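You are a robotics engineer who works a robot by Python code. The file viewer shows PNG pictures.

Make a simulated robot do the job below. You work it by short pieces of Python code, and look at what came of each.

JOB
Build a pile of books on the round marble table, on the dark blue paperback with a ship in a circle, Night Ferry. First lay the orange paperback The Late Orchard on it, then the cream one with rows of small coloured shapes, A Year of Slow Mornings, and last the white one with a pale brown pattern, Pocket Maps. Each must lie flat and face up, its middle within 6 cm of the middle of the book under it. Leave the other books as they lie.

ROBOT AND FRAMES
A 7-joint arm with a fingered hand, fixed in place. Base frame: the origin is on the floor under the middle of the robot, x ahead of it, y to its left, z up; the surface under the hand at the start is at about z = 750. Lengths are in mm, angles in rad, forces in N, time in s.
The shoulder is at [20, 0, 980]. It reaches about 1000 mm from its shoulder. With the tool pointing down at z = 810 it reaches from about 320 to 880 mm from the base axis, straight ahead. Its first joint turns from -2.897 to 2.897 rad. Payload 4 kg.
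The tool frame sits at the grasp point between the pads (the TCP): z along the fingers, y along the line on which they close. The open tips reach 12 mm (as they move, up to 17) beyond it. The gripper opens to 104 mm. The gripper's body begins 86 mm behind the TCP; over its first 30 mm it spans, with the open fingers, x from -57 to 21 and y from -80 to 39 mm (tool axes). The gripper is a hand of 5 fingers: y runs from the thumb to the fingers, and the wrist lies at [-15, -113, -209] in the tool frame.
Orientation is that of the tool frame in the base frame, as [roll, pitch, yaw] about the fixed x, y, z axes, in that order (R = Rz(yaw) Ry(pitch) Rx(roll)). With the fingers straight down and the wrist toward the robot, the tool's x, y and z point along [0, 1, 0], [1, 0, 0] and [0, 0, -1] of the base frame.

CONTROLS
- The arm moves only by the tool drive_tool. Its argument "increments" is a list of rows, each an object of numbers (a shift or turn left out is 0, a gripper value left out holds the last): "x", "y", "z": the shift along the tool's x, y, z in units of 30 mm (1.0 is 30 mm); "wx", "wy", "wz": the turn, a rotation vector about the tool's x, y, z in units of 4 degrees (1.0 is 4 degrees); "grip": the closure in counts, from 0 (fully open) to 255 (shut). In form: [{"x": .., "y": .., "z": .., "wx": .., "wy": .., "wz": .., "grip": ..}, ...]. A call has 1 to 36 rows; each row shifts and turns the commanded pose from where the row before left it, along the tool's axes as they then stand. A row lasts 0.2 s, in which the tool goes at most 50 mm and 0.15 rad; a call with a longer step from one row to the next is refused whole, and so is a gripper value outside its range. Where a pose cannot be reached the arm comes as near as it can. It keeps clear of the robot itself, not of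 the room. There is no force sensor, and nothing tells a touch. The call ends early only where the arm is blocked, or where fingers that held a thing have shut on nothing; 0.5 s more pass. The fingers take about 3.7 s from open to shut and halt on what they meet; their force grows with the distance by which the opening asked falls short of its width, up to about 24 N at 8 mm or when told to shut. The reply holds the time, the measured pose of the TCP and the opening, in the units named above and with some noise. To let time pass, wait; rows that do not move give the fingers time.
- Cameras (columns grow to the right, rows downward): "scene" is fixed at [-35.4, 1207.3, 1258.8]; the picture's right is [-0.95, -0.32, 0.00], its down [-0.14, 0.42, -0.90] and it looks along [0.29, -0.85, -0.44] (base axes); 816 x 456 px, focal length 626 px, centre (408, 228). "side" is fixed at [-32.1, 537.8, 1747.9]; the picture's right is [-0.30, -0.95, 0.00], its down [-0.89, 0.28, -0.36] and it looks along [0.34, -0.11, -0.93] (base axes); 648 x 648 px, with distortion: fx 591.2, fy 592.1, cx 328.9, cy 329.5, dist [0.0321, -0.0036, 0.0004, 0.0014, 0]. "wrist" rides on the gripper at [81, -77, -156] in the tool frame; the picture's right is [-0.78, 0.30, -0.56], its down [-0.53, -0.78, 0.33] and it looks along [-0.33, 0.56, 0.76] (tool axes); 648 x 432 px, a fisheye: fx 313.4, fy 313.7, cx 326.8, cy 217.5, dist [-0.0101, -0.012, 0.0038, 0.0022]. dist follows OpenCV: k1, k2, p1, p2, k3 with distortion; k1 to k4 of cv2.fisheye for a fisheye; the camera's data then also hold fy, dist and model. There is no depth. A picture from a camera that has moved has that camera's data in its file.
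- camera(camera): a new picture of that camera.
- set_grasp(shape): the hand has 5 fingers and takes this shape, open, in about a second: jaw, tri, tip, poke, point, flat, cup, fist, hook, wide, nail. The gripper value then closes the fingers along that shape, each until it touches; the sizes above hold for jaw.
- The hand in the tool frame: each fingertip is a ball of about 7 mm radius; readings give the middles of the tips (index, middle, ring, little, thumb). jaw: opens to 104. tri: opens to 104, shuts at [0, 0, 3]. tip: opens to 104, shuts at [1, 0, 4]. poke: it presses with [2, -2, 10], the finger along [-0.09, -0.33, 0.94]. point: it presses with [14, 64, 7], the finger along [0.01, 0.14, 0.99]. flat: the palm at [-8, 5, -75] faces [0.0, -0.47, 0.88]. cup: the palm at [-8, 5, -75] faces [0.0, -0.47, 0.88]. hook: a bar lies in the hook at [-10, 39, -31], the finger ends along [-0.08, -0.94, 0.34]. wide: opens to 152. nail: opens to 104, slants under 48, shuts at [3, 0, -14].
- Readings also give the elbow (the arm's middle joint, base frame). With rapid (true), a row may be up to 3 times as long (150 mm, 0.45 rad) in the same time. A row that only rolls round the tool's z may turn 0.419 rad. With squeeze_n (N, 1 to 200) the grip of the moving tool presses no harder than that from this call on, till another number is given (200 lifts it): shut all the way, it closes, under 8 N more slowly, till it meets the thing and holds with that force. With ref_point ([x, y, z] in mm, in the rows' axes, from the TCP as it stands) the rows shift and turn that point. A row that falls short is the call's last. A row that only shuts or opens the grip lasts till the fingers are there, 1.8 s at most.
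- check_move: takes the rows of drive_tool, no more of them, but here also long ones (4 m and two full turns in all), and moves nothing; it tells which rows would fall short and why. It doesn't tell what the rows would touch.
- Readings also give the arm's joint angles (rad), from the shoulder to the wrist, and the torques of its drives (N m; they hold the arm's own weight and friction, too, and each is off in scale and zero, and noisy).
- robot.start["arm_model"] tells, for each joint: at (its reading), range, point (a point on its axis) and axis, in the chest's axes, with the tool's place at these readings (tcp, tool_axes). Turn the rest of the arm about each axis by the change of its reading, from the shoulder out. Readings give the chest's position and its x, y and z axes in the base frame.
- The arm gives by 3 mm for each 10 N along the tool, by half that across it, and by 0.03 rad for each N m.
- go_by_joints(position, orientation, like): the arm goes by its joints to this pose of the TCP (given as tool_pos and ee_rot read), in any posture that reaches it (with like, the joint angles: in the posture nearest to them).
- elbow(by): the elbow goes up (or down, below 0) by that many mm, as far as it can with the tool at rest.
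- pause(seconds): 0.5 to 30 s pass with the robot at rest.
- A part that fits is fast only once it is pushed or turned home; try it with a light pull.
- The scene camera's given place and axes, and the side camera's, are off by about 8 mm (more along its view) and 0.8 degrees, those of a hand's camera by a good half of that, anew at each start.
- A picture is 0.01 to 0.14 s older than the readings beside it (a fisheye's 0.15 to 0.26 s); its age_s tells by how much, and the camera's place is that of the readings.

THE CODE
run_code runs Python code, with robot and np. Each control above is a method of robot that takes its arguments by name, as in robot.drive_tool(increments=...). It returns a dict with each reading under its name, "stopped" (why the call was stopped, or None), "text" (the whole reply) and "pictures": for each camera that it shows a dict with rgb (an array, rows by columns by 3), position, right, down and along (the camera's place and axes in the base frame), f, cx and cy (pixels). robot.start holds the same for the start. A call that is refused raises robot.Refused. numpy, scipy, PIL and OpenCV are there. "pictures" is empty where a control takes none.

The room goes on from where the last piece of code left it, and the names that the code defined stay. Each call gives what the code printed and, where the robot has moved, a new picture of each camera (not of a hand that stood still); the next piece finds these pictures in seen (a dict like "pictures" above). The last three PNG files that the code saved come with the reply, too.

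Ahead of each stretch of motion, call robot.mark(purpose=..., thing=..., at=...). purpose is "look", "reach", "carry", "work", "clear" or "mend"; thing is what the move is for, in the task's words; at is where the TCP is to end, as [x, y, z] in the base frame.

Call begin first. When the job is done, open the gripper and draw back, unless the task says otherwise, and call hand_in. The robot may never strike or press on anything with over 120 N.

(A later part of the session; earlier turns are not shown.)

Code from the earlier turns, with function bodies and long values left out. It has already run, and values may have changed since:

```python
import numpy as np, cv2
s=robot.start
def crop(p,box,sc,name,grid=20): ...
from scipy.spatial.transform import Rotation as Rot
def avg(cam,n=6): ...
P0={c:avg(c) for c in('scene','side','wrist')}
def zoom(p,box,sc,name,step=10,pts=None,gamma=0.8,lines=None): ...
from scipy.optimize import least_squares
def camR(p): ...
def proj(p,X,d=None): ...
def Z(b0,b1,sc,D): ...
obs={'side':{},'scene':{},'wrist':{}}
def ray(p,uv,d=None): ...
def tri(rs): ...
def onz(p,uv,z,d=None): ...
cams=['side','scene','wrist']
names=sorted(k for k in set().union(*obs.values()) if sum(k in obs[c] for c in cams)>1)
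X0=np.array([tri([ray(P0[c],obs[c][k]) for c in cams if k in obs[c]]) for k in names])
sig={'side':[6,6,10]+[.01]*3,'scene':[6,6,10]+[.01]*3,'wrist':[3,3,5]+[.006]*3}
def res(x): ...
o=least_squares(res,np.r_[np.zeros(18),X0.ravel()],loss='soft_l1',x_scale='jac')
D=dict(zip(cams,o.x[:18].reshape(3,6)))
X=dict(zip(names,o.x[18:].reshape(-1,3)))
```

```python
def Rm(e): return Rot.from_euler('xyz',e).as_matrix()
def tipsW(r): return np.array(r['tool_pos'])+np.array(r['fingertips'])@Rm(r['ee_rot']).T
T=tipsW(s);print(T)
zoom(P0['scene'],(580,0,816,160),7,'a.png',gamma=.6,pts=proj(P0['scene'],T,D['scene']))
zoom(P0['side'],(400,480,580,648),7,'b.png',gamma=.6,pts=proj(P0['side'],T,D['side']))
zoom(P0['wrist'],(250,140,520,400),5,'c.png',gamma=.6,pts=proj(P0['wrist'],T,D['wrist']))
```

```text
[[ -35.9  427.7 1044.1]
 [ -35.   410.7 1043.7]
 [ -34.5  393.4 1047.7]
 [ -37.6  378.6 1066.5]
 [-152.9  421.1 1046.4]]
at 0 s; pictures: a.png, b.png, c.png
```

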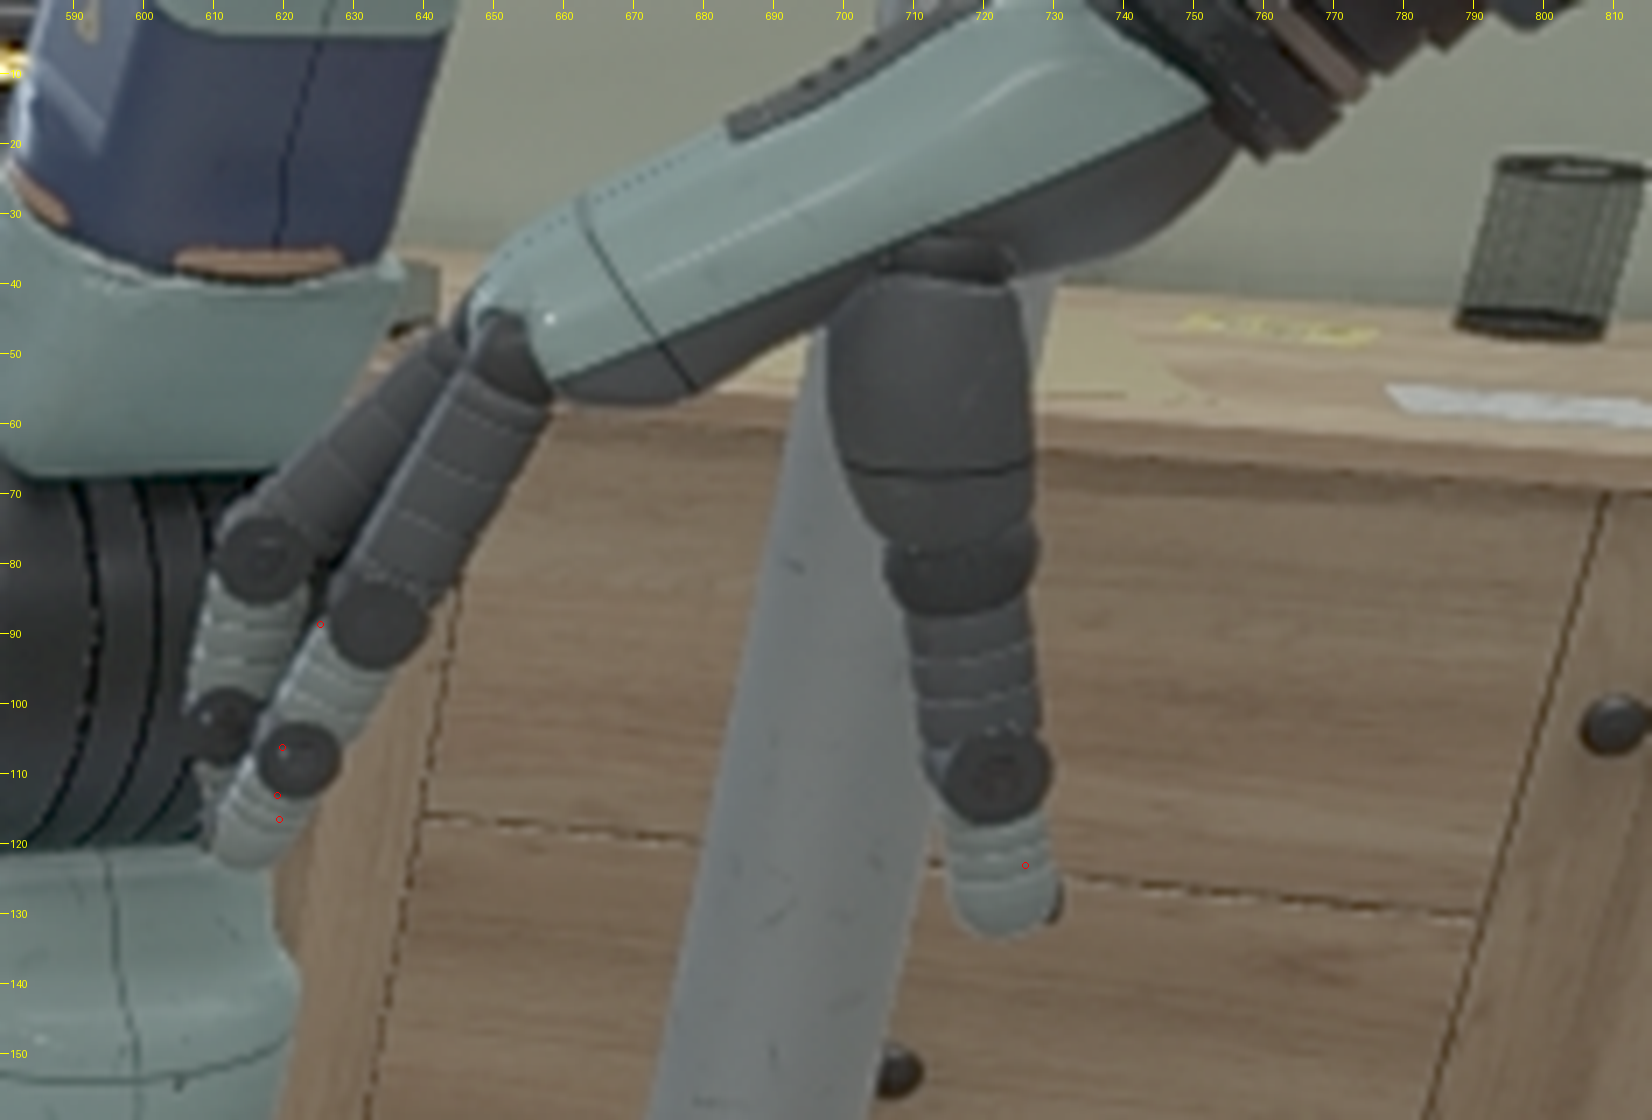

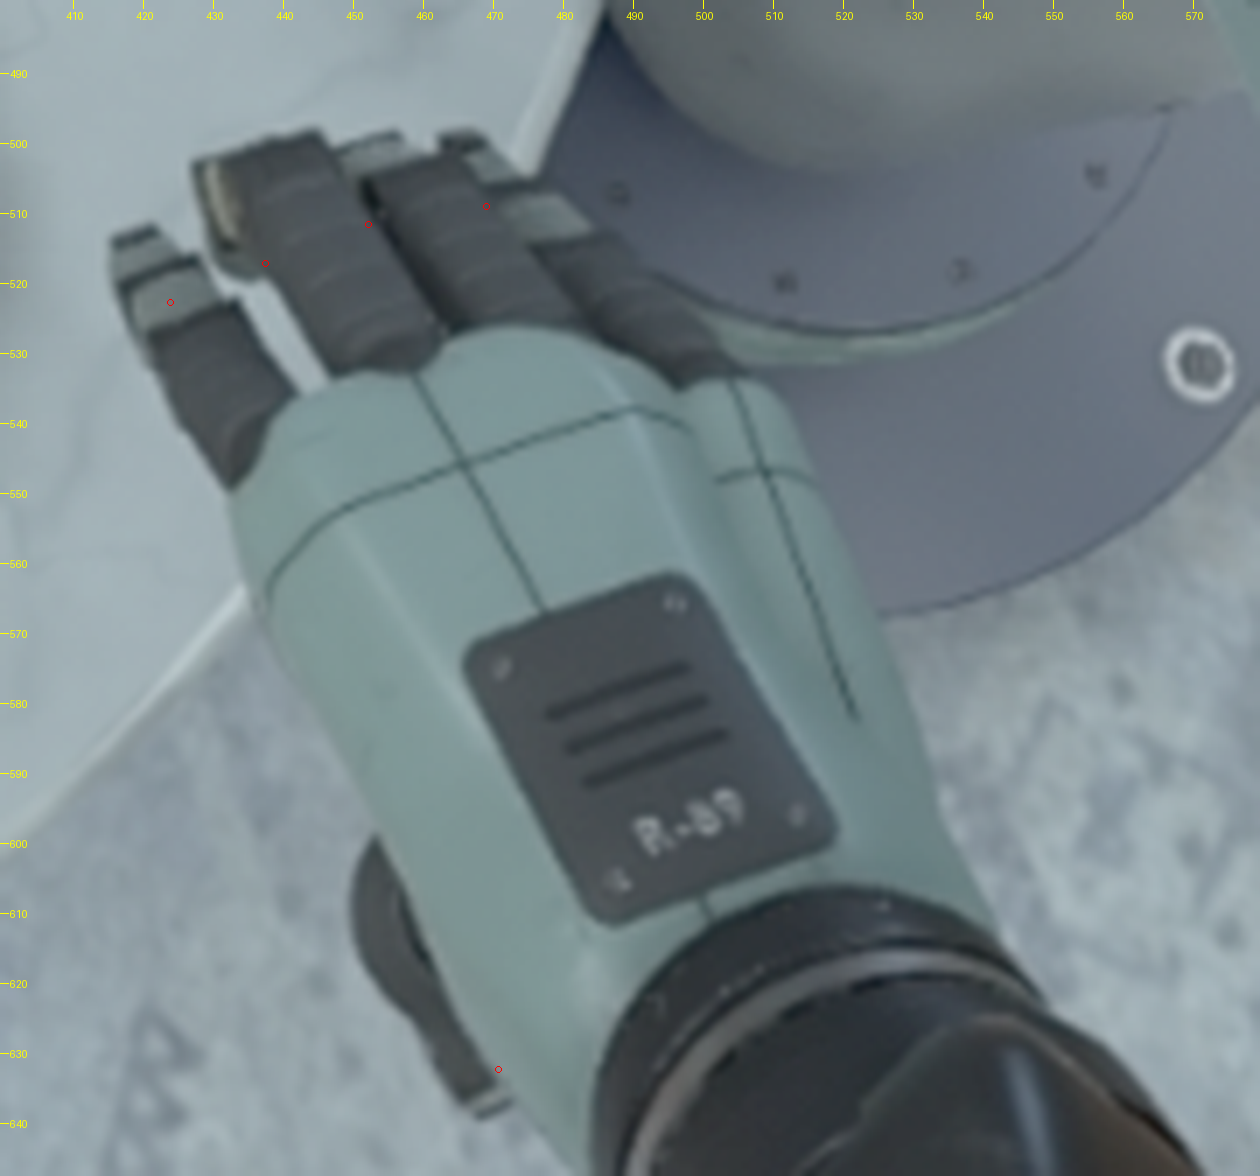

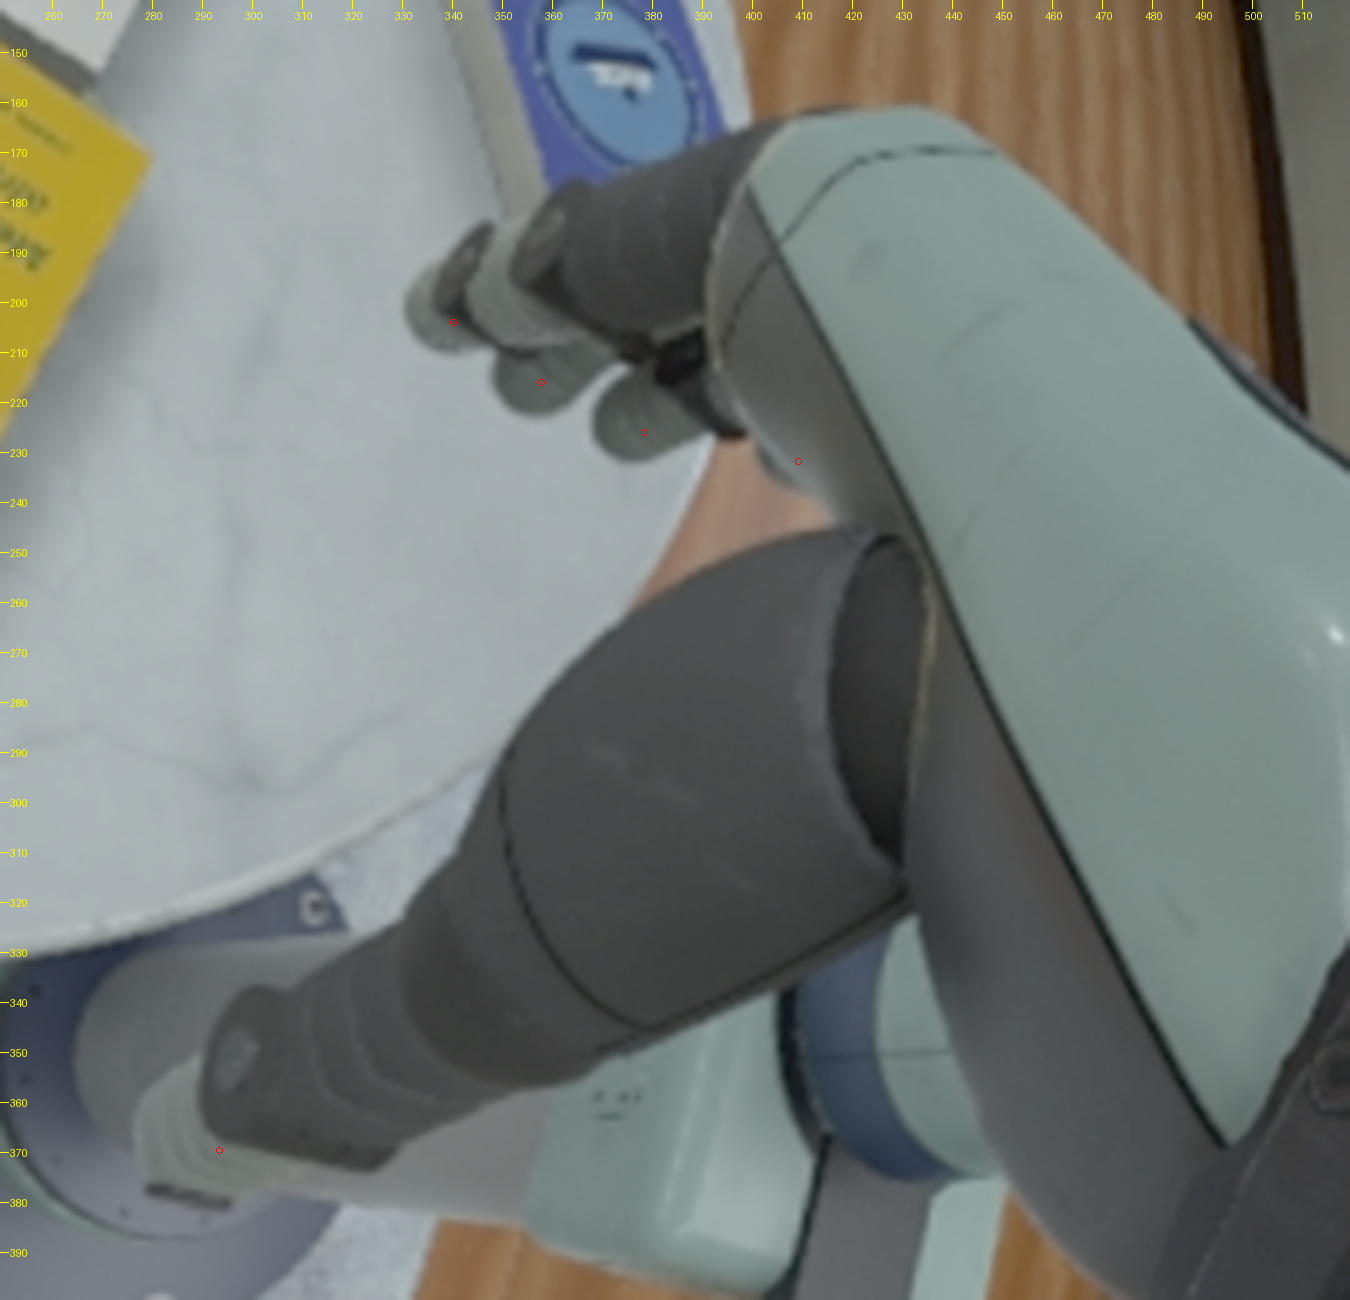

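```python
obs['scene'].update(Z(0,230,7,dict(R3=(705,390),R1=(1478,512),R1b=(1503,620),R2=(755,902),R2b=(785,1025),Rr=(160,593),Rw=(1020,468),Rt=(910,688))))
obs['side'].update(Z(60,195,7,dict(R3=(778,122),R1=(808,830),R2=(168,892),R1b=(820,873),R2b=(205,938),Rr=(362,151),Rw=(749,450),Rt=(440,715),R3b=(797,172),N1=(920,1090),P1=(868,780))))
obs['wrist'].update(Z(190,0,10,dict(R1=(565,252),R1b=(520,308),R3=(1008,160),R3b=(965,197),Rw=(790,163),O2b=(1468,862),O2=(1497,815))))
obs['side'].update(Z(160,180,8,dict(O2b=(1126,464),O3b=(437,987))))
obs['scene'].update(Z(0,230,7,dict(O2b=(1756,122),O3b=(1588,614))))
obs['scene'].update(Z(140,270,4,dict(C3b=(1333,560),M4b=(52,637))))
obs['wrist'].update(Z(90,0,6,dict(C2b=(440,1003),M3b=(106,320))))
obs['scene'].update(Z(140,270,4,dict(C2b=(1519,300))))
obs['side'].pop('K1')
# views: name -> (picture, camera, observations, anchors[(X,uv,sigma)])
V={c:dict(p=P0[c],cam=c,obs=obs[c],anch=[]) for c in cams}
def anch(v,b0,b1,sc,L):
    for Xw,uv,sg in L: V[v]['anch'].append((np.array(Xw),np.array(uv)/sc+[b0-.5,b1-.5],sg))
anch('scene',580,0,7,[(T[0],(253,828),1.2),(T[4],(1003,885),1.2)])
anch('side',400,480,7,[(T[0],(150,275),2.5),(T[1],(248,240),2.)])
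anch('wrist',250,140,5,[(T[0],(447,308),1.3),(T[1],(537,372),1.3),(T[2],(635,418),1.3),(T[4],(203,1135),3)])
flat=[('B1','B2','B3','B4','Bs'),('O1','O2','Op','Og1','Og2','Og3','Og4','Og5'),('Y1','Y2','Y3','Yc')]
def BA(show=True):
    global D,X,DV
    vs=list(V); wv=[v for v in vs if V[v]['cam']=='wrist']
    names=sorted(k for k in set().union(*[V[v]['obs'] for v in vs]) if sum(k in V[v]['obs'] for v in vs)>1)
    X0=np.array([tri([ray(V[v]['p'],V[v]['obs'][k],D[V[v]['cam']]) for v in vs if k in V[v]['obs']]) for k in names])
    n0=18+6*len(wv)
    def unpack(x):
        Dd=dict(zip(cams,x[:18].reshape(3,6))); E=dict(zip(wv,x[18:n0].reshape(-1,6)))
        return Dd,E,{v:Dd[V[v]['cam']]+E.get(v,0) for v in vs},x[n0:].reshape(-1,3)
    I={v:[i for i,k in enumerate(names) if k in V[v]['obs']] for v in vs}
    U={v:np.array([V[v]['obs'][names[i]] for i in I[v]]) for v in vs}
    def res(x):
        Dd,E,Dv,Xx=unpack(x); r=[Dd[c]/sig[c] for c in cams]+[E[v]/([.5]*3+[.0015]*3) for v in wv]
        for v in vs:
            if I[v]: r.append(((proj(V[v]['p'],Xx[I[v]],Dv[v])-U[v])/V[v].get('s',.5)).ravel())
            for Xw,uv,sg in V[v]['anch']: r.append((proj(V[v]['p'],Xw,Dv[v])[0]-uv)/sg)
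        for j,F in enumerate(flat):
            z=np.array([Xx[names.index(k),2] for k in F]); r.append((z-z.mean())/(.5 if j==0 else 1))
        return np.concatenate(r)
    o=least_squares(res,np.r_[np.concatenate([D[c] for c in cams]),np.zeros(n0-18),X0.ravel()],loss='soft_l1',x_scale='jac',max_nfev=60)
    D,E,DV,Xx=unpack(o.x); X=dict(zip(names,Xx))
    for c in cams: print(c,D[c][:3],np.round(np.degrees(D[c][3:]),2).tolist())
    if show:
        for k in names:
            if show is True or k[0] in show: print(k,X[k],[float(np.round(np.linalg.norm(proj(V[v]['p'],X[k],DV[v])-V[v]['obs'][k]),1)) for v in vs if k in V[v]['obs']])
BA()
print('O4',X['O1']+X['O3']-X['O2'])
```

```text
side [-2.6  0.4 -0.9] [-0.55, 0.41, 0.25]
scene [5.2 0.6 9.9] [0.0, -0.06, -0.6]
wrist [ 1.4  1.7 -2.4] [0.05, -0.06, 0.24]
B1 [518.7 297.2 777.2] [0.1, 0.1, 0.2]
B2 [347.2 164.3 777.2] [0.3, 0.3]
B3 [265.7 270.8 777.2] [0.2, 0.3]
B3b [266.5 270.5 746.8] [0.2, 0.2]
B4 [437.1 402.9 777. ] [0.2, 0.4, 0.5]
B4b [436.4 402.7 748.1] [1.0, 0.8, 1.1]
Bs [365.4 261.1 777.2] [0.1, 0.2, 0.3]
C1 [226.5 549.4 836.1] [0.5, 1.3, 0.5]
C2 [ 30.3 589.6 836.4] [0.3, 0.3, 0.3]
C2b [ 30.9 588.6 809.6] [0.1, 0.1]
C3 [ 56.4 712.1 837.2] [1.0, 0.3, 0.3]
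C4 [248.8 672.3 838.9] [0.5, 0.6, 0.3]
Ca [169.3 612.1 837.8] [0.1, 0.2, 0.2]
Cb [140.5 645.4 837.8] [0.2, 0.2, 0.2]
Cc [111.8 678.9 837.9] [0.2, 0.1, 0.2]
Cd [ 66.7 633.3 837.4] [0.4, 0.2, 0.2]
Ce [ 77.6 685.9 837.8] [0.3, 0.1, 0.2]
E1 [313.4 706.6 808.9] [0.4, 0.7]
G1 [374.3 419.7 768.4] [0.2, 0.3, 0.9]
L1 [402.1 636.9 789.2] [0.4, 0.2, 0.3]
L2 [415.  481.3 784.9] [0.2, 0.3]
L3 [178.1 463.5 787.3] [0.2, 0.1, 0.2]
M1 [359.5 722.1 833.7] [0.5, 0.3, 0.1]
M2 [159.9 693.7 833.8] [0.4, 0.2]
M3 [141.6 816.1 834.3] [0.3, 0.1, 0.6]
M4 [340.1 844.4 835.6] [0.1, 0.0]
Mc [198.1 737.6 834.8] [0.5, 0.1, 0.4]
Mc2 [254.  810.6 835.5] [0.3, 0.2]
O1 [616.3 465.7 784.5] [0.1, 0.2, 0.2]
O2 [502.  417.6 784.3] [0.3, 0.2, 0.7]
O2b [502.8 416.7 767.8] [0.2, 0.1, 0.5]
O3 [423.6 602.5 782.9] [0.4, 0.5, 0.4]
O3b [424.6 603.4 766.3] [0.2, 0.1]
Og1 [564.9 534.4 784.4] [0.1, 0.0, 0.2]
Og2 [514.5 513.1 784.3] [0.1, 0.1, 0.1]
Og3 [477.8 530.4 784.2] [0.3, 0.2, 0.2]
Og4 [453.7 586.9 784.4] [0.3, 0.2, 0.3]
Og5 [540.8 590.7 784.5] [0.2, 0.0, 0.4]
Op [527.6 551.9 784.3] [0.3, 0.2, 0.3]
Pp [-24.4 695.5 788.1] [0.6, 0.1, 0.3]
R1 [395.8 665.6 833.3] [0.3, 0.7, 1.2]
R1b [392.6 667.9 813.9] [0.1, 0.0, 0.1]
R2 [419.5 807.4 847.7] [0.3, 0.2]
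R2b [418.6 808.  825.6] [1.5, 0.5]
R3 [608.5 631.  795.7] [1.8, 1.7, 0.3]
R3b [605.1 633.  781.2] [0.2, 0.4]
Rr [626.9 735.2 808.7] [0.2, 0.1]
Rt [451.1 742.  834.7] [0.2, 0.1]
Rw [504.4 658.5 816.1] [1.9, 1.1, 0.2]
U [303.9 512.2 787.6] [0.1, 0.2, 0.4]
Y1 [162.3 431.8 784.9] [0.3, 0.1, 0.3]
Y2 [-32.2 434.3 784.4] [0.2, 0.3, 0.2]
Y3 [-30.8 559.4 785.1] [0.3, 0.1, 0.3]
Yc [ 34.3 497.  785.2] [0.2, 0.2, 0.2]
O4 [537.9 650.5 783.1]
at 0 s; pictures: none, as the robot has not moved
```

```python
AM=s['arm_model']; q0=np.array(AM['at']); rng=np.array(AM['range']); CH=np.array([0,0,979.])
def FK(q,all=False):
    R=np.eye(3);t=np.zeros(3);pts=[]
    for i in range(7):
        a=np.array(AM['axis'][i]);p=np.array(AM['point'][i]); pts.append(R@p+t+CH)
        Ri=Rot.from_rotvec(a/np.linalg.norm(a)*(q[i]-q0[i])).as_matrix()
        t=R@(p-Ri@p)+t;R=R@Ri
    out=R@np.array(AM['tcp'])+t+CH,R@np.array(AM['tool_axes']).T
    return (*out,np.array(pts)) if all else out
def Ryaw(deg):
    a=np.radians(deg);y=np.array([np.cos(a),np.sin(a),0]);z=np.array([0,0,-1.]);return np.c_[np.cross(y,z),y,z]
def IK(p,R,qi):
    def f(q):
        a,b=FK(q);return np.r_[a-p,200*Rot.from_matrix(b@R.T).as_rotvec(),.2*(q-qi)]
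    o=least_squares(f,np.clip(qi,rng[:,0]+.01,rng[:,1]-.01),bounds=(rng[:,0],rng[:,1]));return o.x,np.linalg.norm(o.fun[:6])
for n,p,yw in[('O',(520,534,780),23),('place',(392,284,800),128),('place',(392,284,850),145),('C',(140,630,825),78),('C',(125,633,825),95),('Cflip',(130,632,825),258),('M',(250,769,825),98)]:
    best=min((IK(np.array(p),Ryaw(yw),q0+(np.random.randn(7)*.8 if i else 0)) for i in range(8)),key=lambda a:round(a[1]))
    print(n,np.round(best[0],2).tolist(),round(best[1],1))
cmd=[np.array([-93.9,421.8,1048.]),Ryaw(0)]
def rows_from(poses,start=None,grips=None):
    p,R=start or cmd; rows=[]
    for i,(p2,R2) in enumerate(poses):
        d=R.T@(np.array(p2)-p)/30; w=np.degrees(Rot.from_matrix(R.T@R2).as_rotvec())/4
        r=dict(zip(('x','y','z','wx','wy','wz'),map(float,np.r_[d,w])))
        if grips is not None and grips[i] is not None: r['grip']=float(grips[i])
        rows.append(r); p,R=np.array(p2,float),R2
    return rows
seq=[((500,525,880),23),((520,534,780),23),((520,500,860),23),((392,284,860),128),((392,284,795),128),((392,284,900),128),((125,633,920),95),((125,633,830),95),((125,633,920),95),((392,284,900),145),((392,284,820),145),((392,284,920),145),((250,769,920),98),((250,769,830),98),((250,769,920),98),((392,284,920),128),((392,284,845),128)]
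r=robot.check_move(increments=rows_from([(p,Ryaw(y)) for p,y in seq]));print(r['text'])
```

```text
O [-0.83, 0.94, 0.06, 1.22, -0.73, 0.49, 1.03] 0.0
place [0.43, 1.34, 1.45, 1.71, -0.76, 1.1, -1.17] 0.0
place [0.35, 1.32, 1.54, 1.59, -0.69, 1.38, -1.38] 0.0
C [-1.03, 0.72, 0.46, 1.6, -0.89, 0.33, 0.7] 0.0
C [-0.79, 0.85, 0.8, 1.56, -0.88, 0.4, 0.29] 0.0
Cflip [-1.57, 1.28, -0.65, 0.53, 0.56, 2.01, 3.0] 17.9
M [-0.95, 1.22, 0.74, 0.73, -0.46, 0.76, -0.41] 0.0
every row is in reach
fingertips at the last pose, as now bent (base frame): [[352.0, 326.0, 843.0], [364.0, 337.0, 842.0], [378.0, 348.0, 846.0], [391.0, 356.0, 865.0], [428.0, 238.0, 844.0]]
at 0 s; pictures: scene, wrist, side
```

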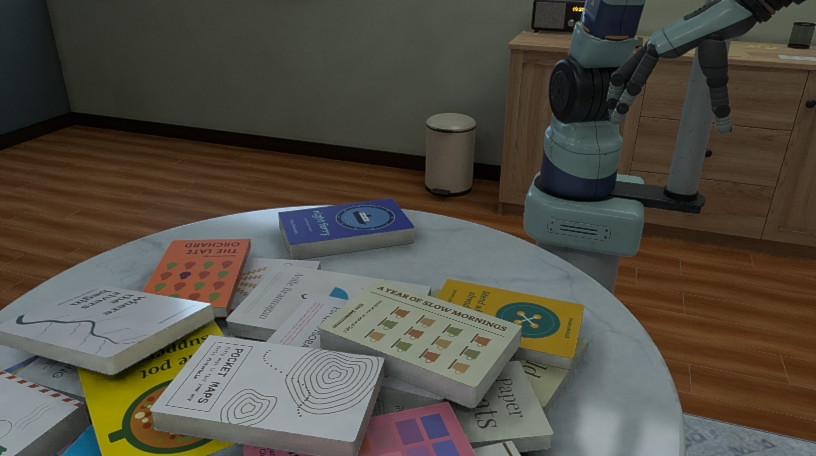

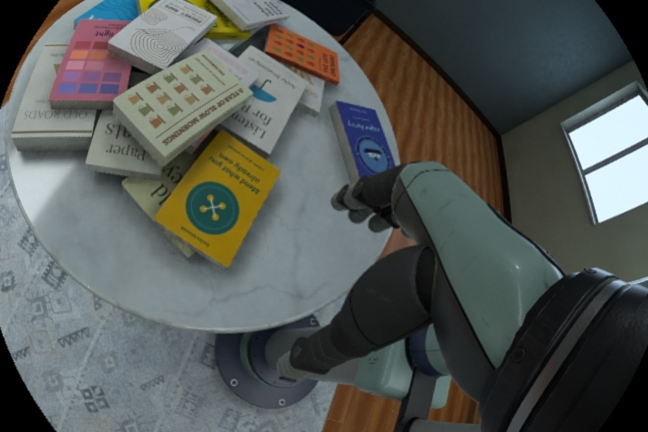

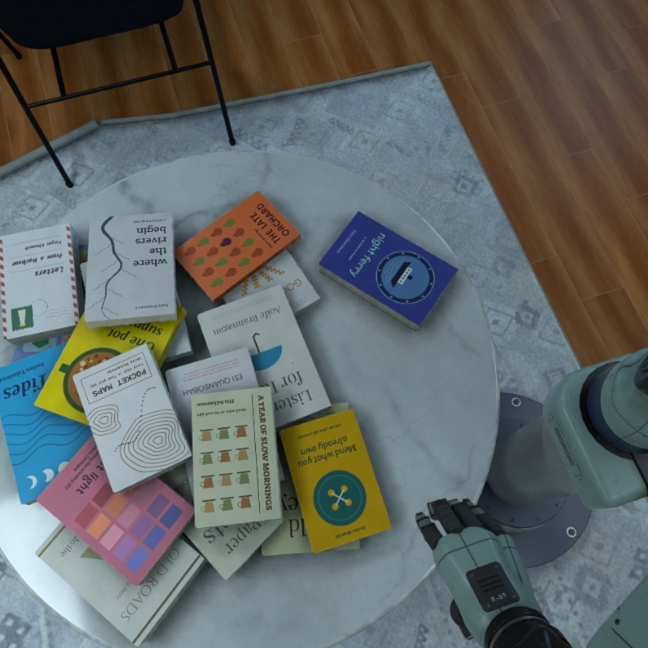

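```python
from scipy.spatial.transform import Slerp
from scipy.ndimage import gaussian_filter1d
def plan(wps,v=42,w=7.0,acc=14,blend=12,vend=None,v0=None):
    """wps: list of (p,R); rounded corners, eased speed; returns row poses"""
    P=[np.array(cmd[0],float)]+[np.array(a,float) for a,b in wps]; Rs=Rot.from_matrix([cmd[1]]+[b for a,b in wps])
    L=[max(np.linalg.norm(P[i+1]-P[i]),np.degrees((Rs[i].inv()*Rs[i+1]).magnitude())*v/w,1e-3) for i in range(len(wps))]
    S=np.r_[0,np.cumsum(L)]; n=int(S[-1]*2)+2; ss=np.linspace(0,S[-1],n)
    A=np.c_[np.array([np.interp(ss,S,np.array(P)[:,k]) for k in range(3)]).T,(Rs[0].inv()*Slerp(S,Rs)(ss)).as_rotvec()]
    if blend and len(wps)>1:
        B=np.r_[2*A[0]-A[:0:-1],A,2*A[-1]-A[-2::-1]]; A=gaussian_filter1d(B,blend*2,axis=0,mode='nearest')[n-1:2*n-1]
    a0=v0 or acc; a1=vend or acc
    sm=(ss[1:]+ss[:-1])/2; vel=np.minimum(v,np.minimum(np.sqrt(2*a0*sm),np.sqrt(2*a1*(S[-1]-sm))))
    t=np.r_[0,np.cumsum(np.diff(ss)/vel)]; N=int(np.ceil(t[-1])); tt=np.linspace(0,t[-1],N+1)[1:]
    O=np.array([np.interp(tt,t,A[:,k]) for k in range(6)]).T
    out=[(o[:3],(Rs[0]*Rot.from_rotvec(o[3:])).as_matrix()) for o in O]; out[-1]=(P[-1],wps[-1][1])
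    return out
LOG=[]
def show(r):
    LOG.append({k:v for k,v in r.items() if k!='pictures'})
    R=Rm(r['ee_rot'])
    print('stopped',r['stopped'],'t',r['t'],'pos',r['tool_pos'],'cmd',cmd[0],'rot err deg',np.round(np.degrees(Rot.from_matrix(cmd[1].T@R).as_rotvec()),2).tolist(),'open',r['opening'])
    print(' tips',r['fingertips']);print(' q',r['joint angles'],'tau',r['joint torques'],'elbow',r['elbow'])
def go(poses,grips=None,**kw):
    global last
    assert len(poses)<=36,len(poses)
    last=robot.drive_tool(increments=rows_from(poses,grips=grips),**kw)
    cmd[0],cmd[1]=np.array(poses[-1][0],float),poses[-1][1]
    show(last)
    if last['stopped']: print(last['text'])
    return last
Oc=(X['O1']+X['O3'])/2; yO=22.9; RO=Ryaw(yO); g=Oc+5*RO[:,0]
robot.mark(purpose='reach',thing='the orange paperback The Late Orchard',at=[float(g[0]),float(g[1]),772.])
r=robot.set_grasp(shape='wide');show(r)
ps=plan([((g[0]-70,g[1]-14,900),RO),((g[0],g[1],835),RO)],blend=20);print(len(ps))
go(ps)
```

```text
stopped None t 0.9 pos [-94.1, 421.8, 1047.8] cmd [ -93.9  421.8 1048. ] rot err deg [0.03, 0.0, 0.05] open 147.3
 tips [[6.3, 82.0, -13.3], [-10.5, 80.7, -10.7], [-28.0, 79.3, -14.3], [-44.7, 74.1, -33.9], [-0.3, -83.5, -14.3]]
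 q [-2.142, 0.257, -0.075, 1.55, -0.541, 1.662, 2.107] tau [-0.41, -11.8, -1.08, -6.66, -0.69, 0.26, 0.08] elbow [-31.7, 79.9, 1348.3]
19
stopped None t 5.3 pos [519.0, 539.0, 836.8] cmd [518.  538.7 835. ] rot err deg [-0.03, -0.06, 0.14] open 151.5
 tips [[6.7, 81.6, -13.3], [-11.3, 82.8, -13.2], [-28.5, 83.8, -17.4], [-46.1, 77.4, -37.2], [1.2, -83.8, -15.0]]
 q [-0.955, 0.874, -0.136, 1.192, -0.379, 0.534, 0.773] tau [-0.82, -22.99, -2.42, -6.97, -0.35, -0.93, 0.12] elbow [187.3, 238.5, 1224.8]
at 5 s; pictures: scene, wrist, side
```

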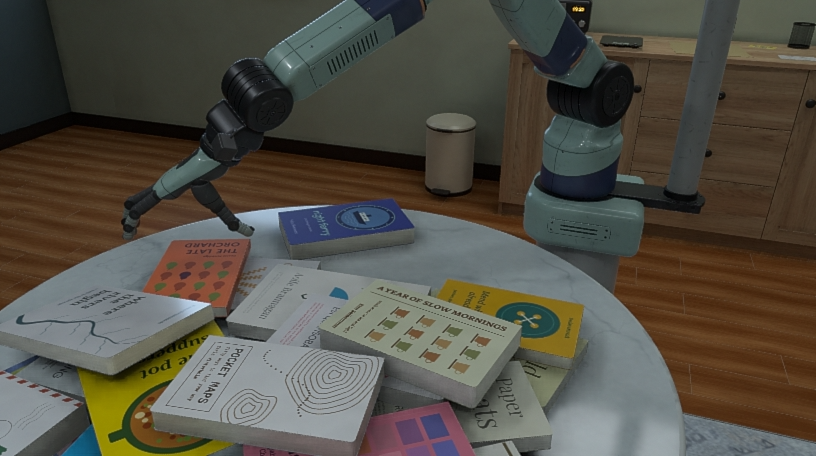

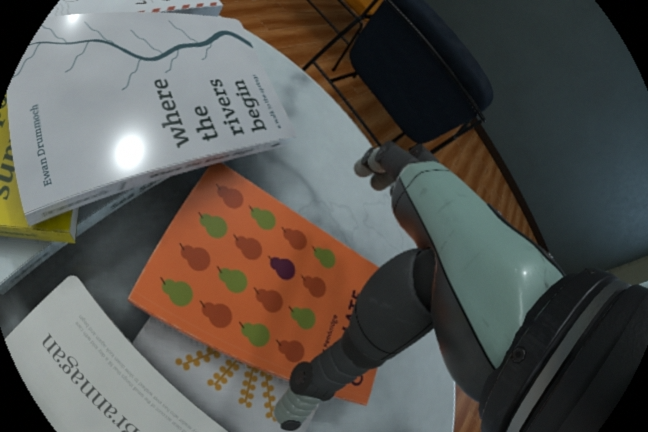

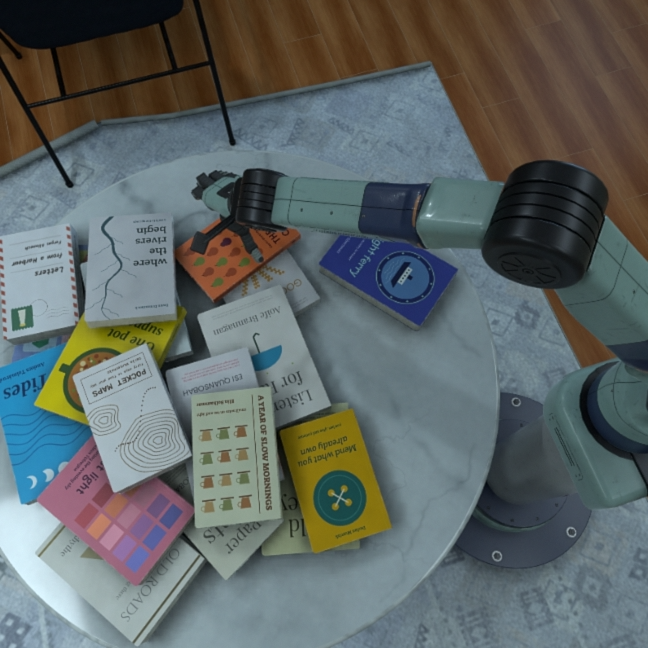

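```python
P1={c:avg(c,4) for c in cams}
def meas(n=6):
    rs=[robot.camera(camera='wrist') for i in range(n)]
    return rs
r=robot.camera(camera='wrist');print(r.keys(), r['text'])
T1=tipsW(last);print(T1)
pts=np.array([X[k] for k in X if k[0] in 'ORL'])
zoom(P1['wrist'],(0,100,480,432),4,'a.png',step=20,pts=proj(P1['wrist'],np.r_[pts,T1],D['wrist']))
zoom(P1['scene'],(100,120,290,290),8,'b.png',gamma=.6,pts=proj(P1['scene'],T1,D['scene']))
zoom(P1['side'],(170,150,310,290),8,'c.png',gamma=.6,pts=proj(P1['side'],T1,D['side']))
```

```text
dict_keys(['stopped', 'text', 'taken', 'pictures']) taken
[[591.6 576.8 850.1]
 [599.7 560.6 850.1]
 [607.3 545.1 854.3]
 [608.2 526.5 874.1]
 [441.2 507.7 851.7]]
at 5 s; pictures: a.png, b.png, c.png
```

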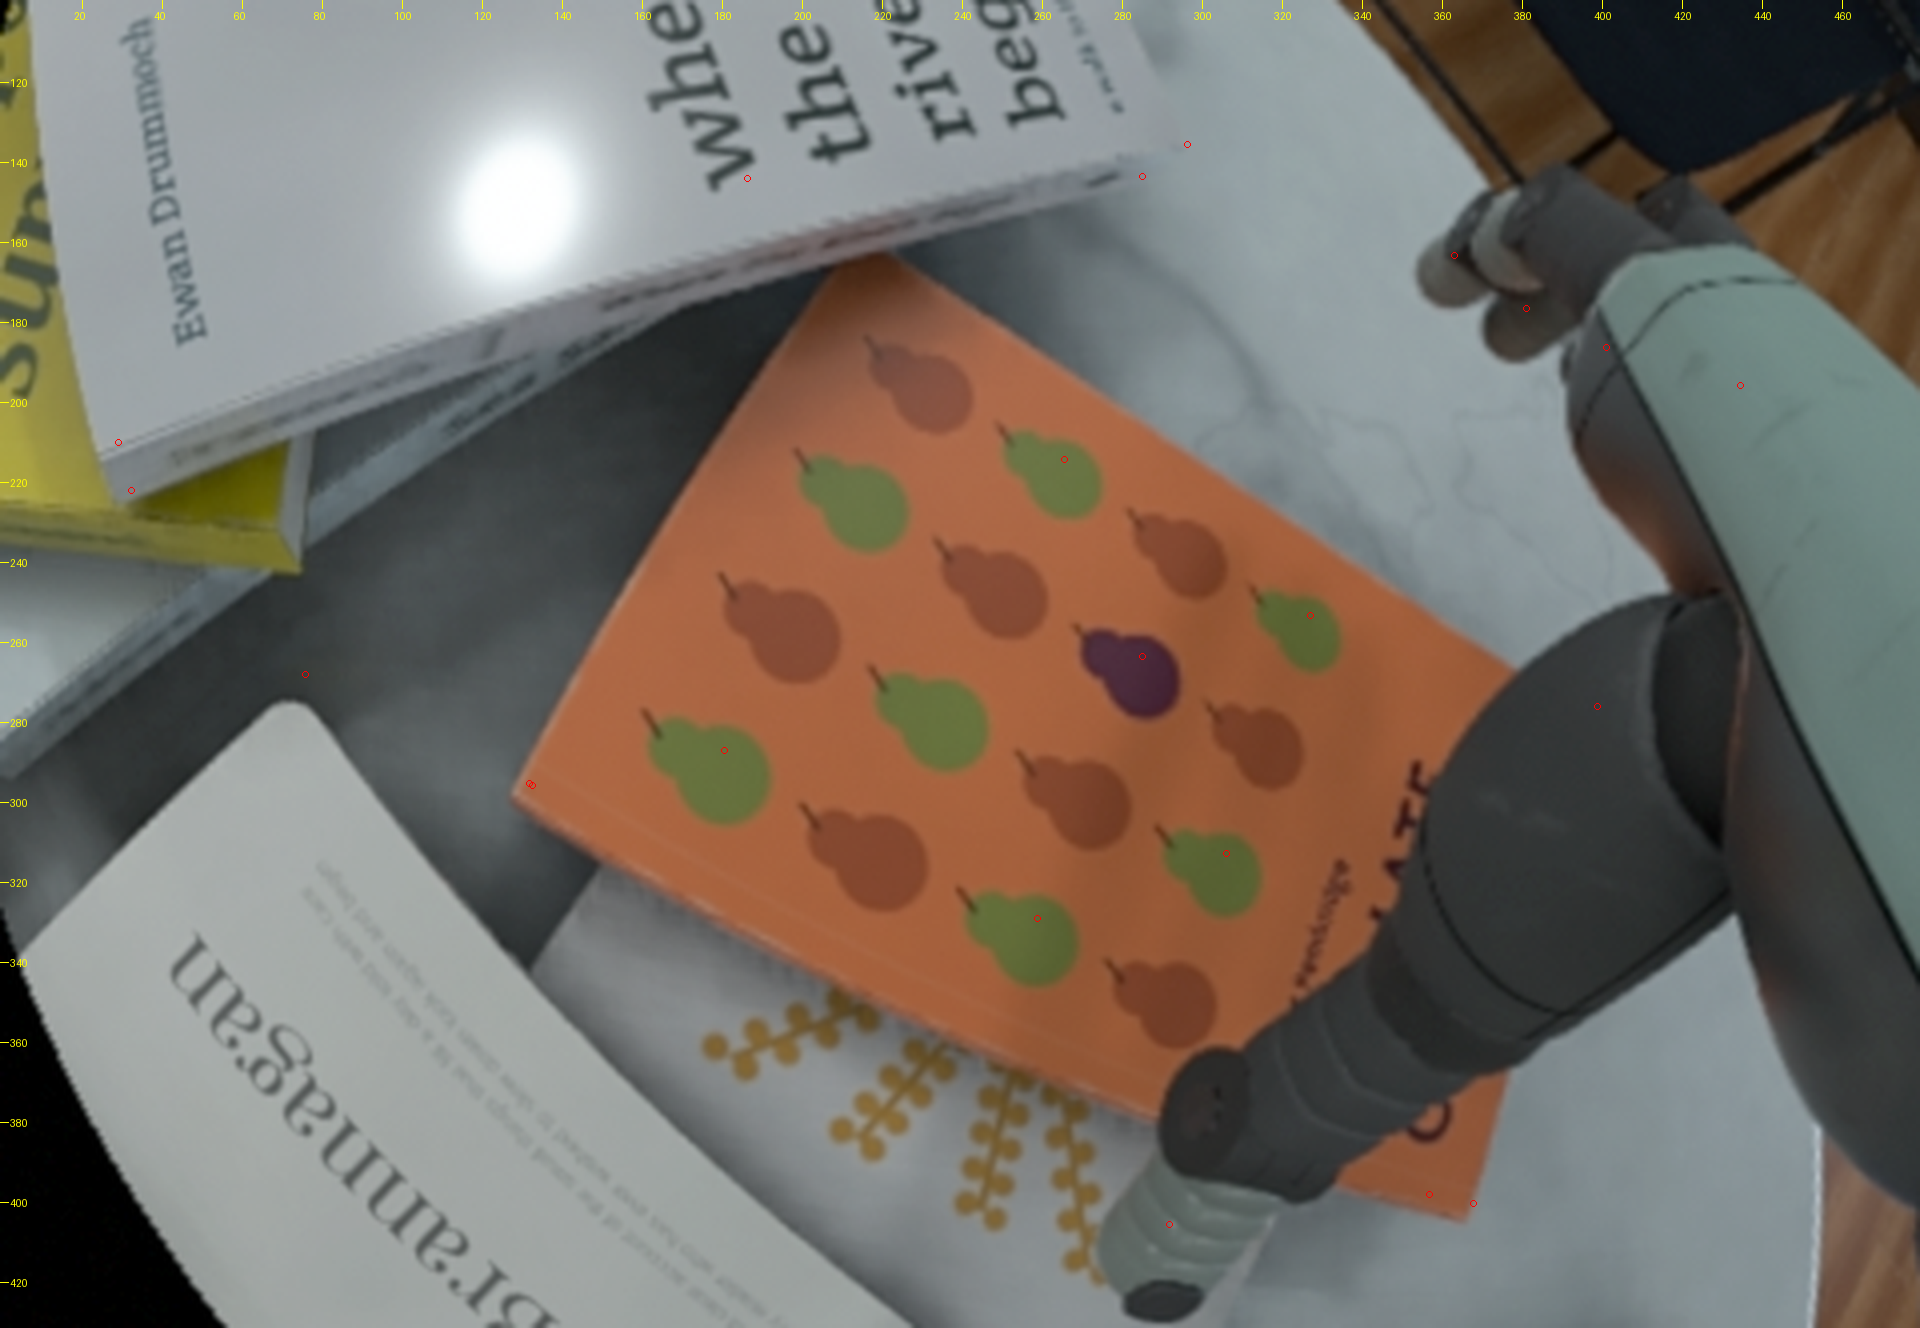

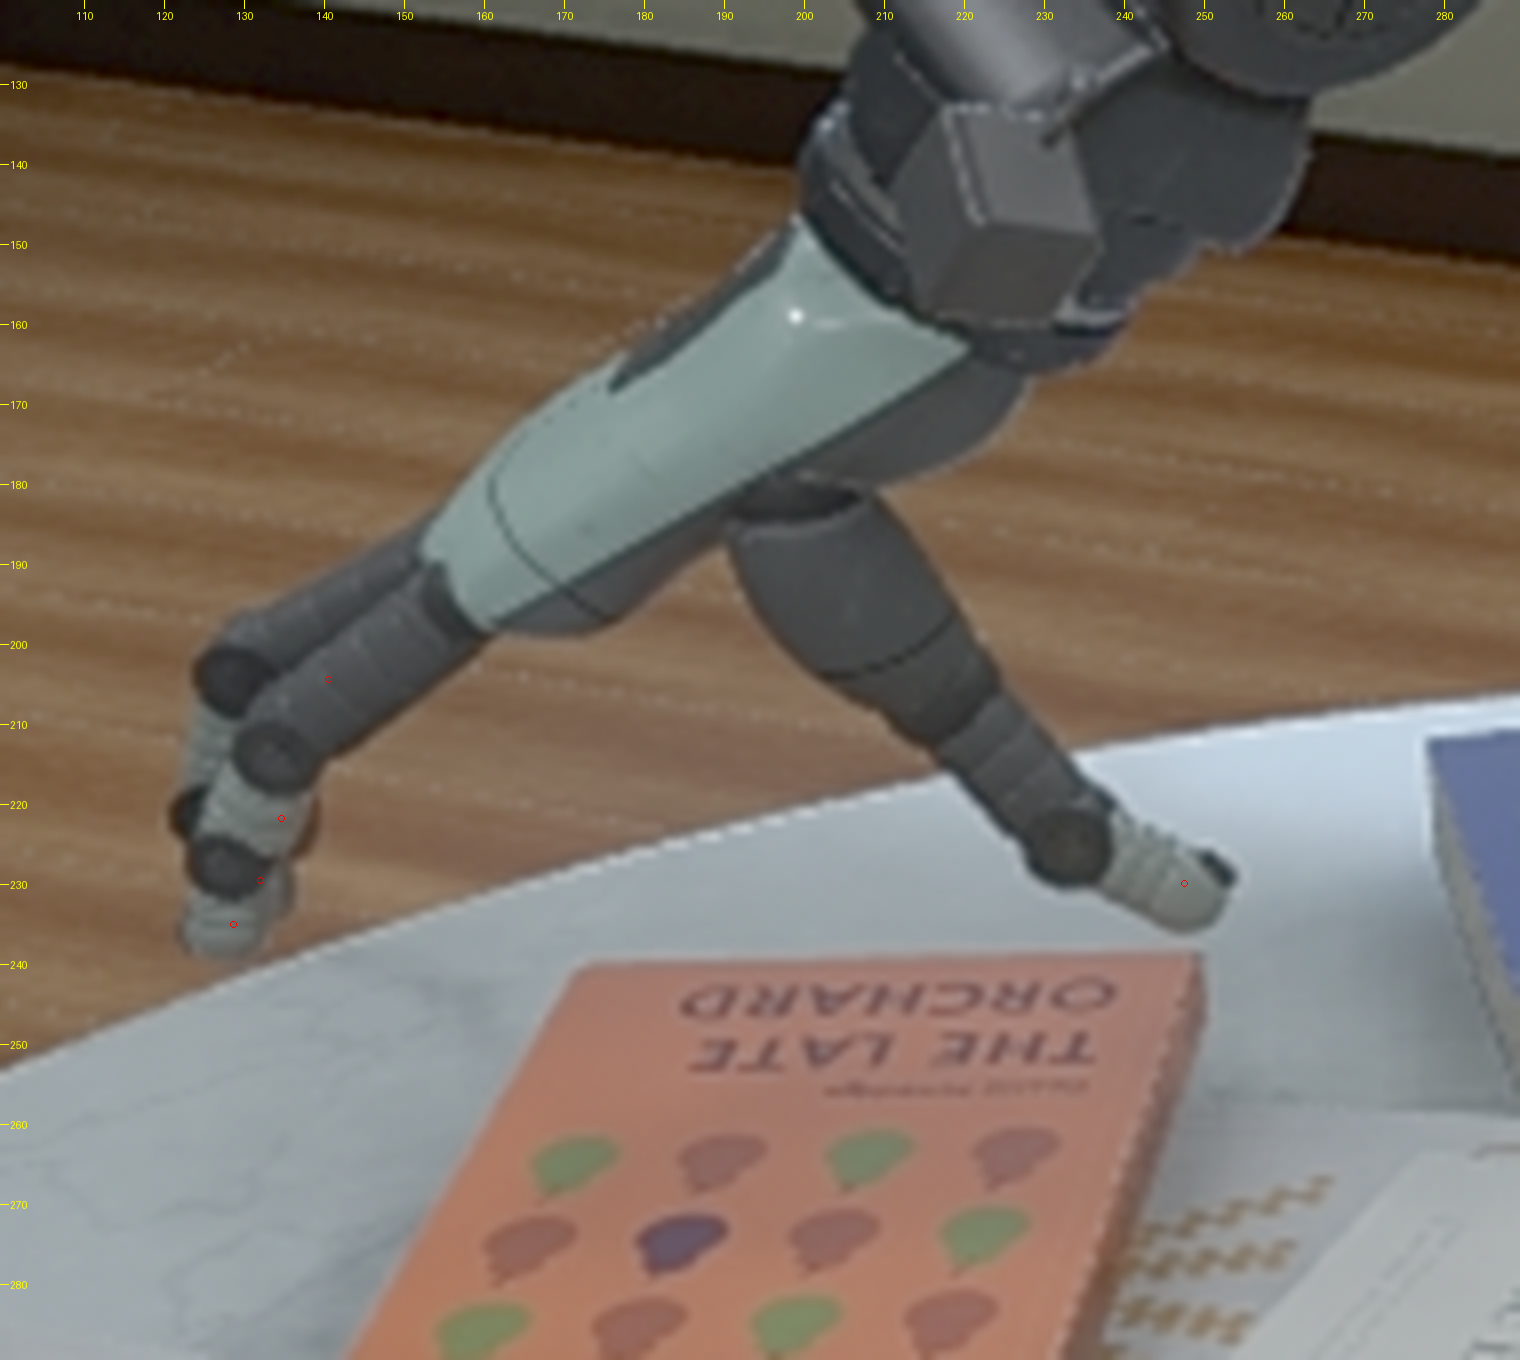

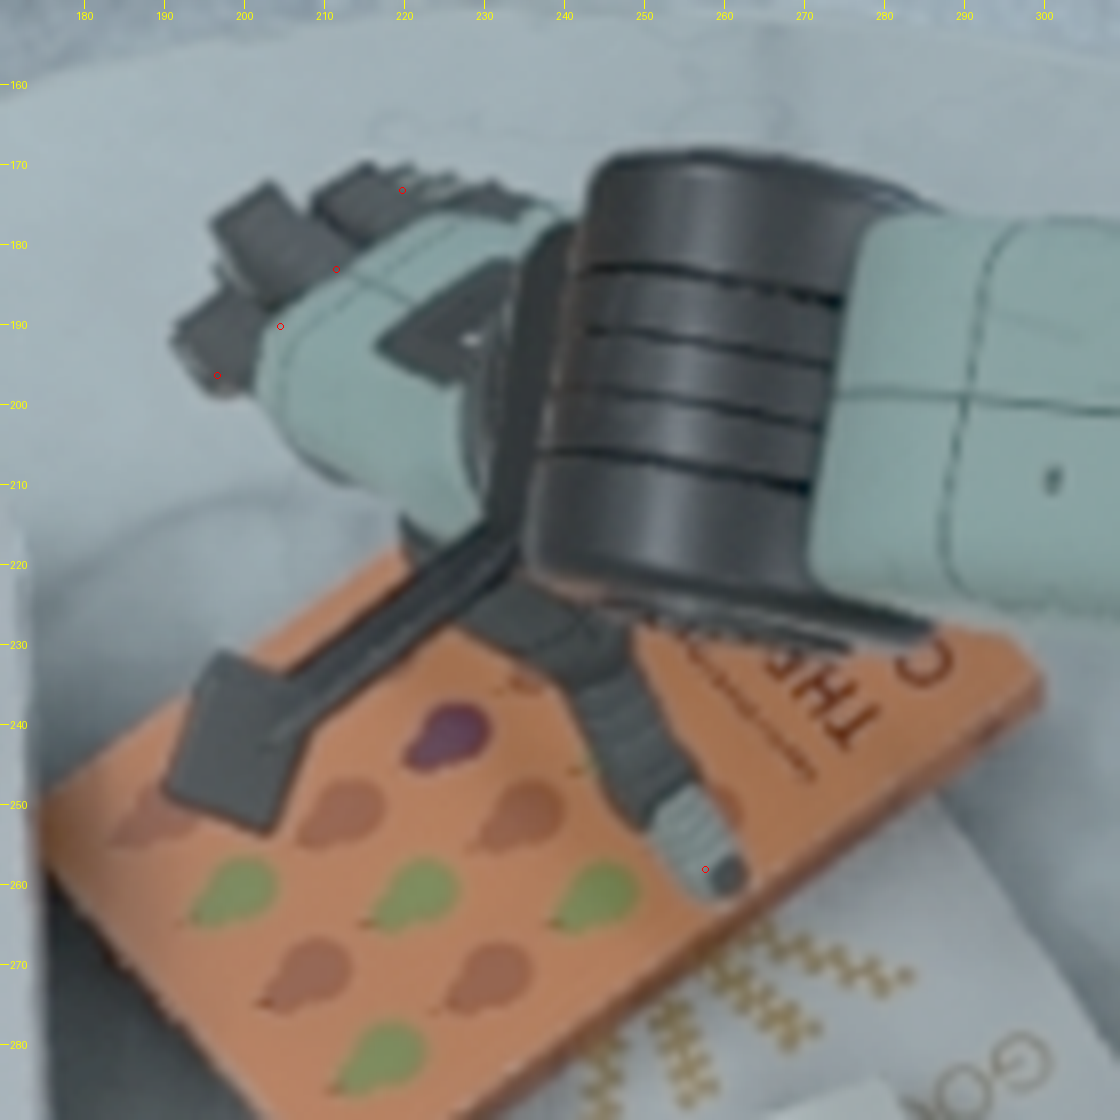

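```python
V['w1']=dict(p=P1['wrist'],cam='wrist',anch=[],s=.8,obs=Z(0,100,4,dict(O3=(511,795),O2=(1468,1224),Op=(1135,672),Og1=(1302,629),Og2=(1218,871),Og3=(1026,936),Og4=(714,769),Og5=(1058,474),L1=(292,683),R1=(100,456),R1b=(120,505),R3=(1178,146),R3b=(1143,186),Rw=(735,190),P1=(280,520))))
anch('w1',0,100,4,[(T1[0],(1452,272),1.3),(T1[1],(1517,327),1.3),(T1[4],(1162,1247),2.5)])
anch('scene',100,120,8,[(T1[0],(222,922),.7),(T1[4],(1185,889),.7)])
anch('side',170,150,8,[(T1[4],(712,868),.7)])
BA('ORGBCM')
Oc=(X['O1']+X['O3'])/2; d=X['O3']-X['O2']; print(Oc,np.degrees(np.arctan2(d[1],d[0]))-90,np.linalg.norm(d),np.linalg.norm(X['O1']-X['O2']))
```

```text
side [-1.5 -0.   0.9] [-0.61, 0.3, 0.24]
scene [ 5.3  0.4 11.3] [0.03, -0.05, -0.59]
wrist [ 1.9  0.8 -1.8] [0.22, -0.12, 0.19]
B1 [516.7 299.1 779.2] [0.1, 0.1, 0.1]
B2 [345.9 166.6 779.1] [0.3, 0.4]
B3 [264.8 272.6 779.1] [0.2, 0.2]
B3b [265.6 272.4 748.8] [0.2, 0.2]
B4 [435.5 404.2 778.9] [0.2, 0.4, 0.5]
B4b [434.8 404.1 750.1] [0.9, 0.8, 1.1]
Bs [364.1 263.  779.1] [0.1, 0.2, 0.3]
C1 [226.  549.8 837.3] [0.5, 1.3, 0.5]
C2 [ 30.4 589.7 837.4] [0.3, 0.3, 0.3]
C2b [ 31.  588.7 810.7] [0.1, 0.1]
C3 [ 56.3 712.  838.3] [1.0, 0.3, 0.3]
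C4 [248.2 672.4 840.1] [0.5, 0.6, 0.3]
Ca [168.9 612.4 839. ] [0.1, 0.2, 0.2]
Cb [140.2 645.5 839. ] [0.2, 0.2, 0.2]
Cc [111.6 678.9 839. ] [0.2, 0.1, 0.2]
Cd [ 66.6 633.4 838.4] [0.4, 0.2, 0.1]
Ce [ 77.5 685.9 838.9] [0.2, 0.1, 0.2]
G1 [373.  420.9 770.2] [0.2, 0.3, 0.9]
M1 [358.4 722.2 835.2] [0.5, 0.3, 0.1]
M2 [159.5 693.7 835. ] [0.3, 0.2]
M3 [141.3 815.8 835.5] [0.3, 0.0, 0.6]
M4 [339.  844.1 837.1] [0.0, 0.0]
Mc [197.6 737.6 836.1] [0.5, 0.1, 0.4]
Mc2 [253.3 810.4 836.8] [0.3, 0.2]
O1 [614.  466.9 786.4] [0.1, 0.2, 0.2]
O2 [499.9 418.8 786.3] [0.2, 0.3, 0.7, 0.4]
O2b [500.9 418.  769.8] [0.2, 0.1, 0.5]
O3 [421.8 603.6 785.1] [0.6, 0.4, 0.5, 0.3]
O3b [423.2 604.  768.1] [0.2, 0.1]
Og1 [562.6 535.5 786.3] [0.3, 0.1, 0.2, 0.3]
Og2 [512.5 514.  786.2] [0.2, 0.0, 0.1, 0.1]
Og3 [475.8 531.4 786. ] [0.5, 0.1, 0.2, 0.2]
Og4 [452.2 587.2 786.1] [0.4, 0.0, 0.4, 0.4]
Og5 [539.1 591.  786.2] [0.1, 0.0, 0.6, 0.3]
Op [525.8 552.6 786.2] [0.2, 0.2, 0.4, 0.1]
R1 [394.4 665.9 835. ] [0.2, 0.7, 1.2, 0.1]
R1b [391.6 668.  815.2] [0.1, 0.0, 0.2, 0.2]
R2 [418.2 807.2 849.1] [0.2, 0.1]
R2b [417.2 807.9 827.1] [1.4, 0.5]
R3 [605.7 632.8 798.3] [1.6, 2.2, 0.6, 0.5]
R3b [603.4 633.  783.4] [0.3, 0.7, 0.8]
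Rr [624.6 735.3 810.5] [0.2, 0.2]
Rt [449.6 742.  836.1] [0.2, 0.1]
Rw [502.6 658.8 817.7] [2.0, 1.0, 0.3, 0.1]
[517.9 535.2 785.8] 22.892510143049265 200.61999146811308 123.8268408124803
at 5 s; pictures: none, as the robot has not moved
```

```python
g=Oc+5*RO[:,0]+[-.7,-.2,0]
robot.mark(purpose='reach',thing='the orange paperback The Late Orchard',at=[float(g[0]),float(g[1]),774.])
ps=plan([((g[0],g[1],773.5),RO)],v=20,acc=10,vend=5);n=len(ps)
go(ps,grips=[None]*(n-3)+[8,16,22])
Pa={c:avg(c,3) for c in cams};Ta=tipsW(last);print(Ta)
zoom(Pa['scene'],(110,190,290,330),8,'b.png',gamma=.6,pts=proj(Pa['scene'],Ta,D['scene']))
zoom(Pa['wrist'],(100,100,480,432),4,'a.png',step=20,pts=proj(Pa['wrist'],Ta,D['wrist']))
```

```text
stopped None t 7.1 pos [515.8, 541.0, 775.2] cmd [515.3 539.7 773.5] rot err deg [-0.03, -0.06, 0.14] open 141.3
 tips [[6.1, 72.1, -7.4], [-10.8, 75.7, -8.1], [-27.4, 76.9, -12.2], [-44.0, 71.4, -30.3], [-0.8, -71.7, -6.9]]
 q [-0.984, 0.967, -0.18, 1.208, -0.389, 0.435, 0.838] tau [0.25, -23.11, -2.6, -6.84, -0.16, -0.74, 0.08] elbow [192.5, 262.5, 1198.8]
[[579.9 574.5 782.6]
 [589.8 560.3 783.4]
 [597.3 545.5 787.5]
 [598.6 528.1 805.6]
 [450.  512.5 782.1]]
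at 7 s; pictures: scene, wrist, side, b.png, a.png
```

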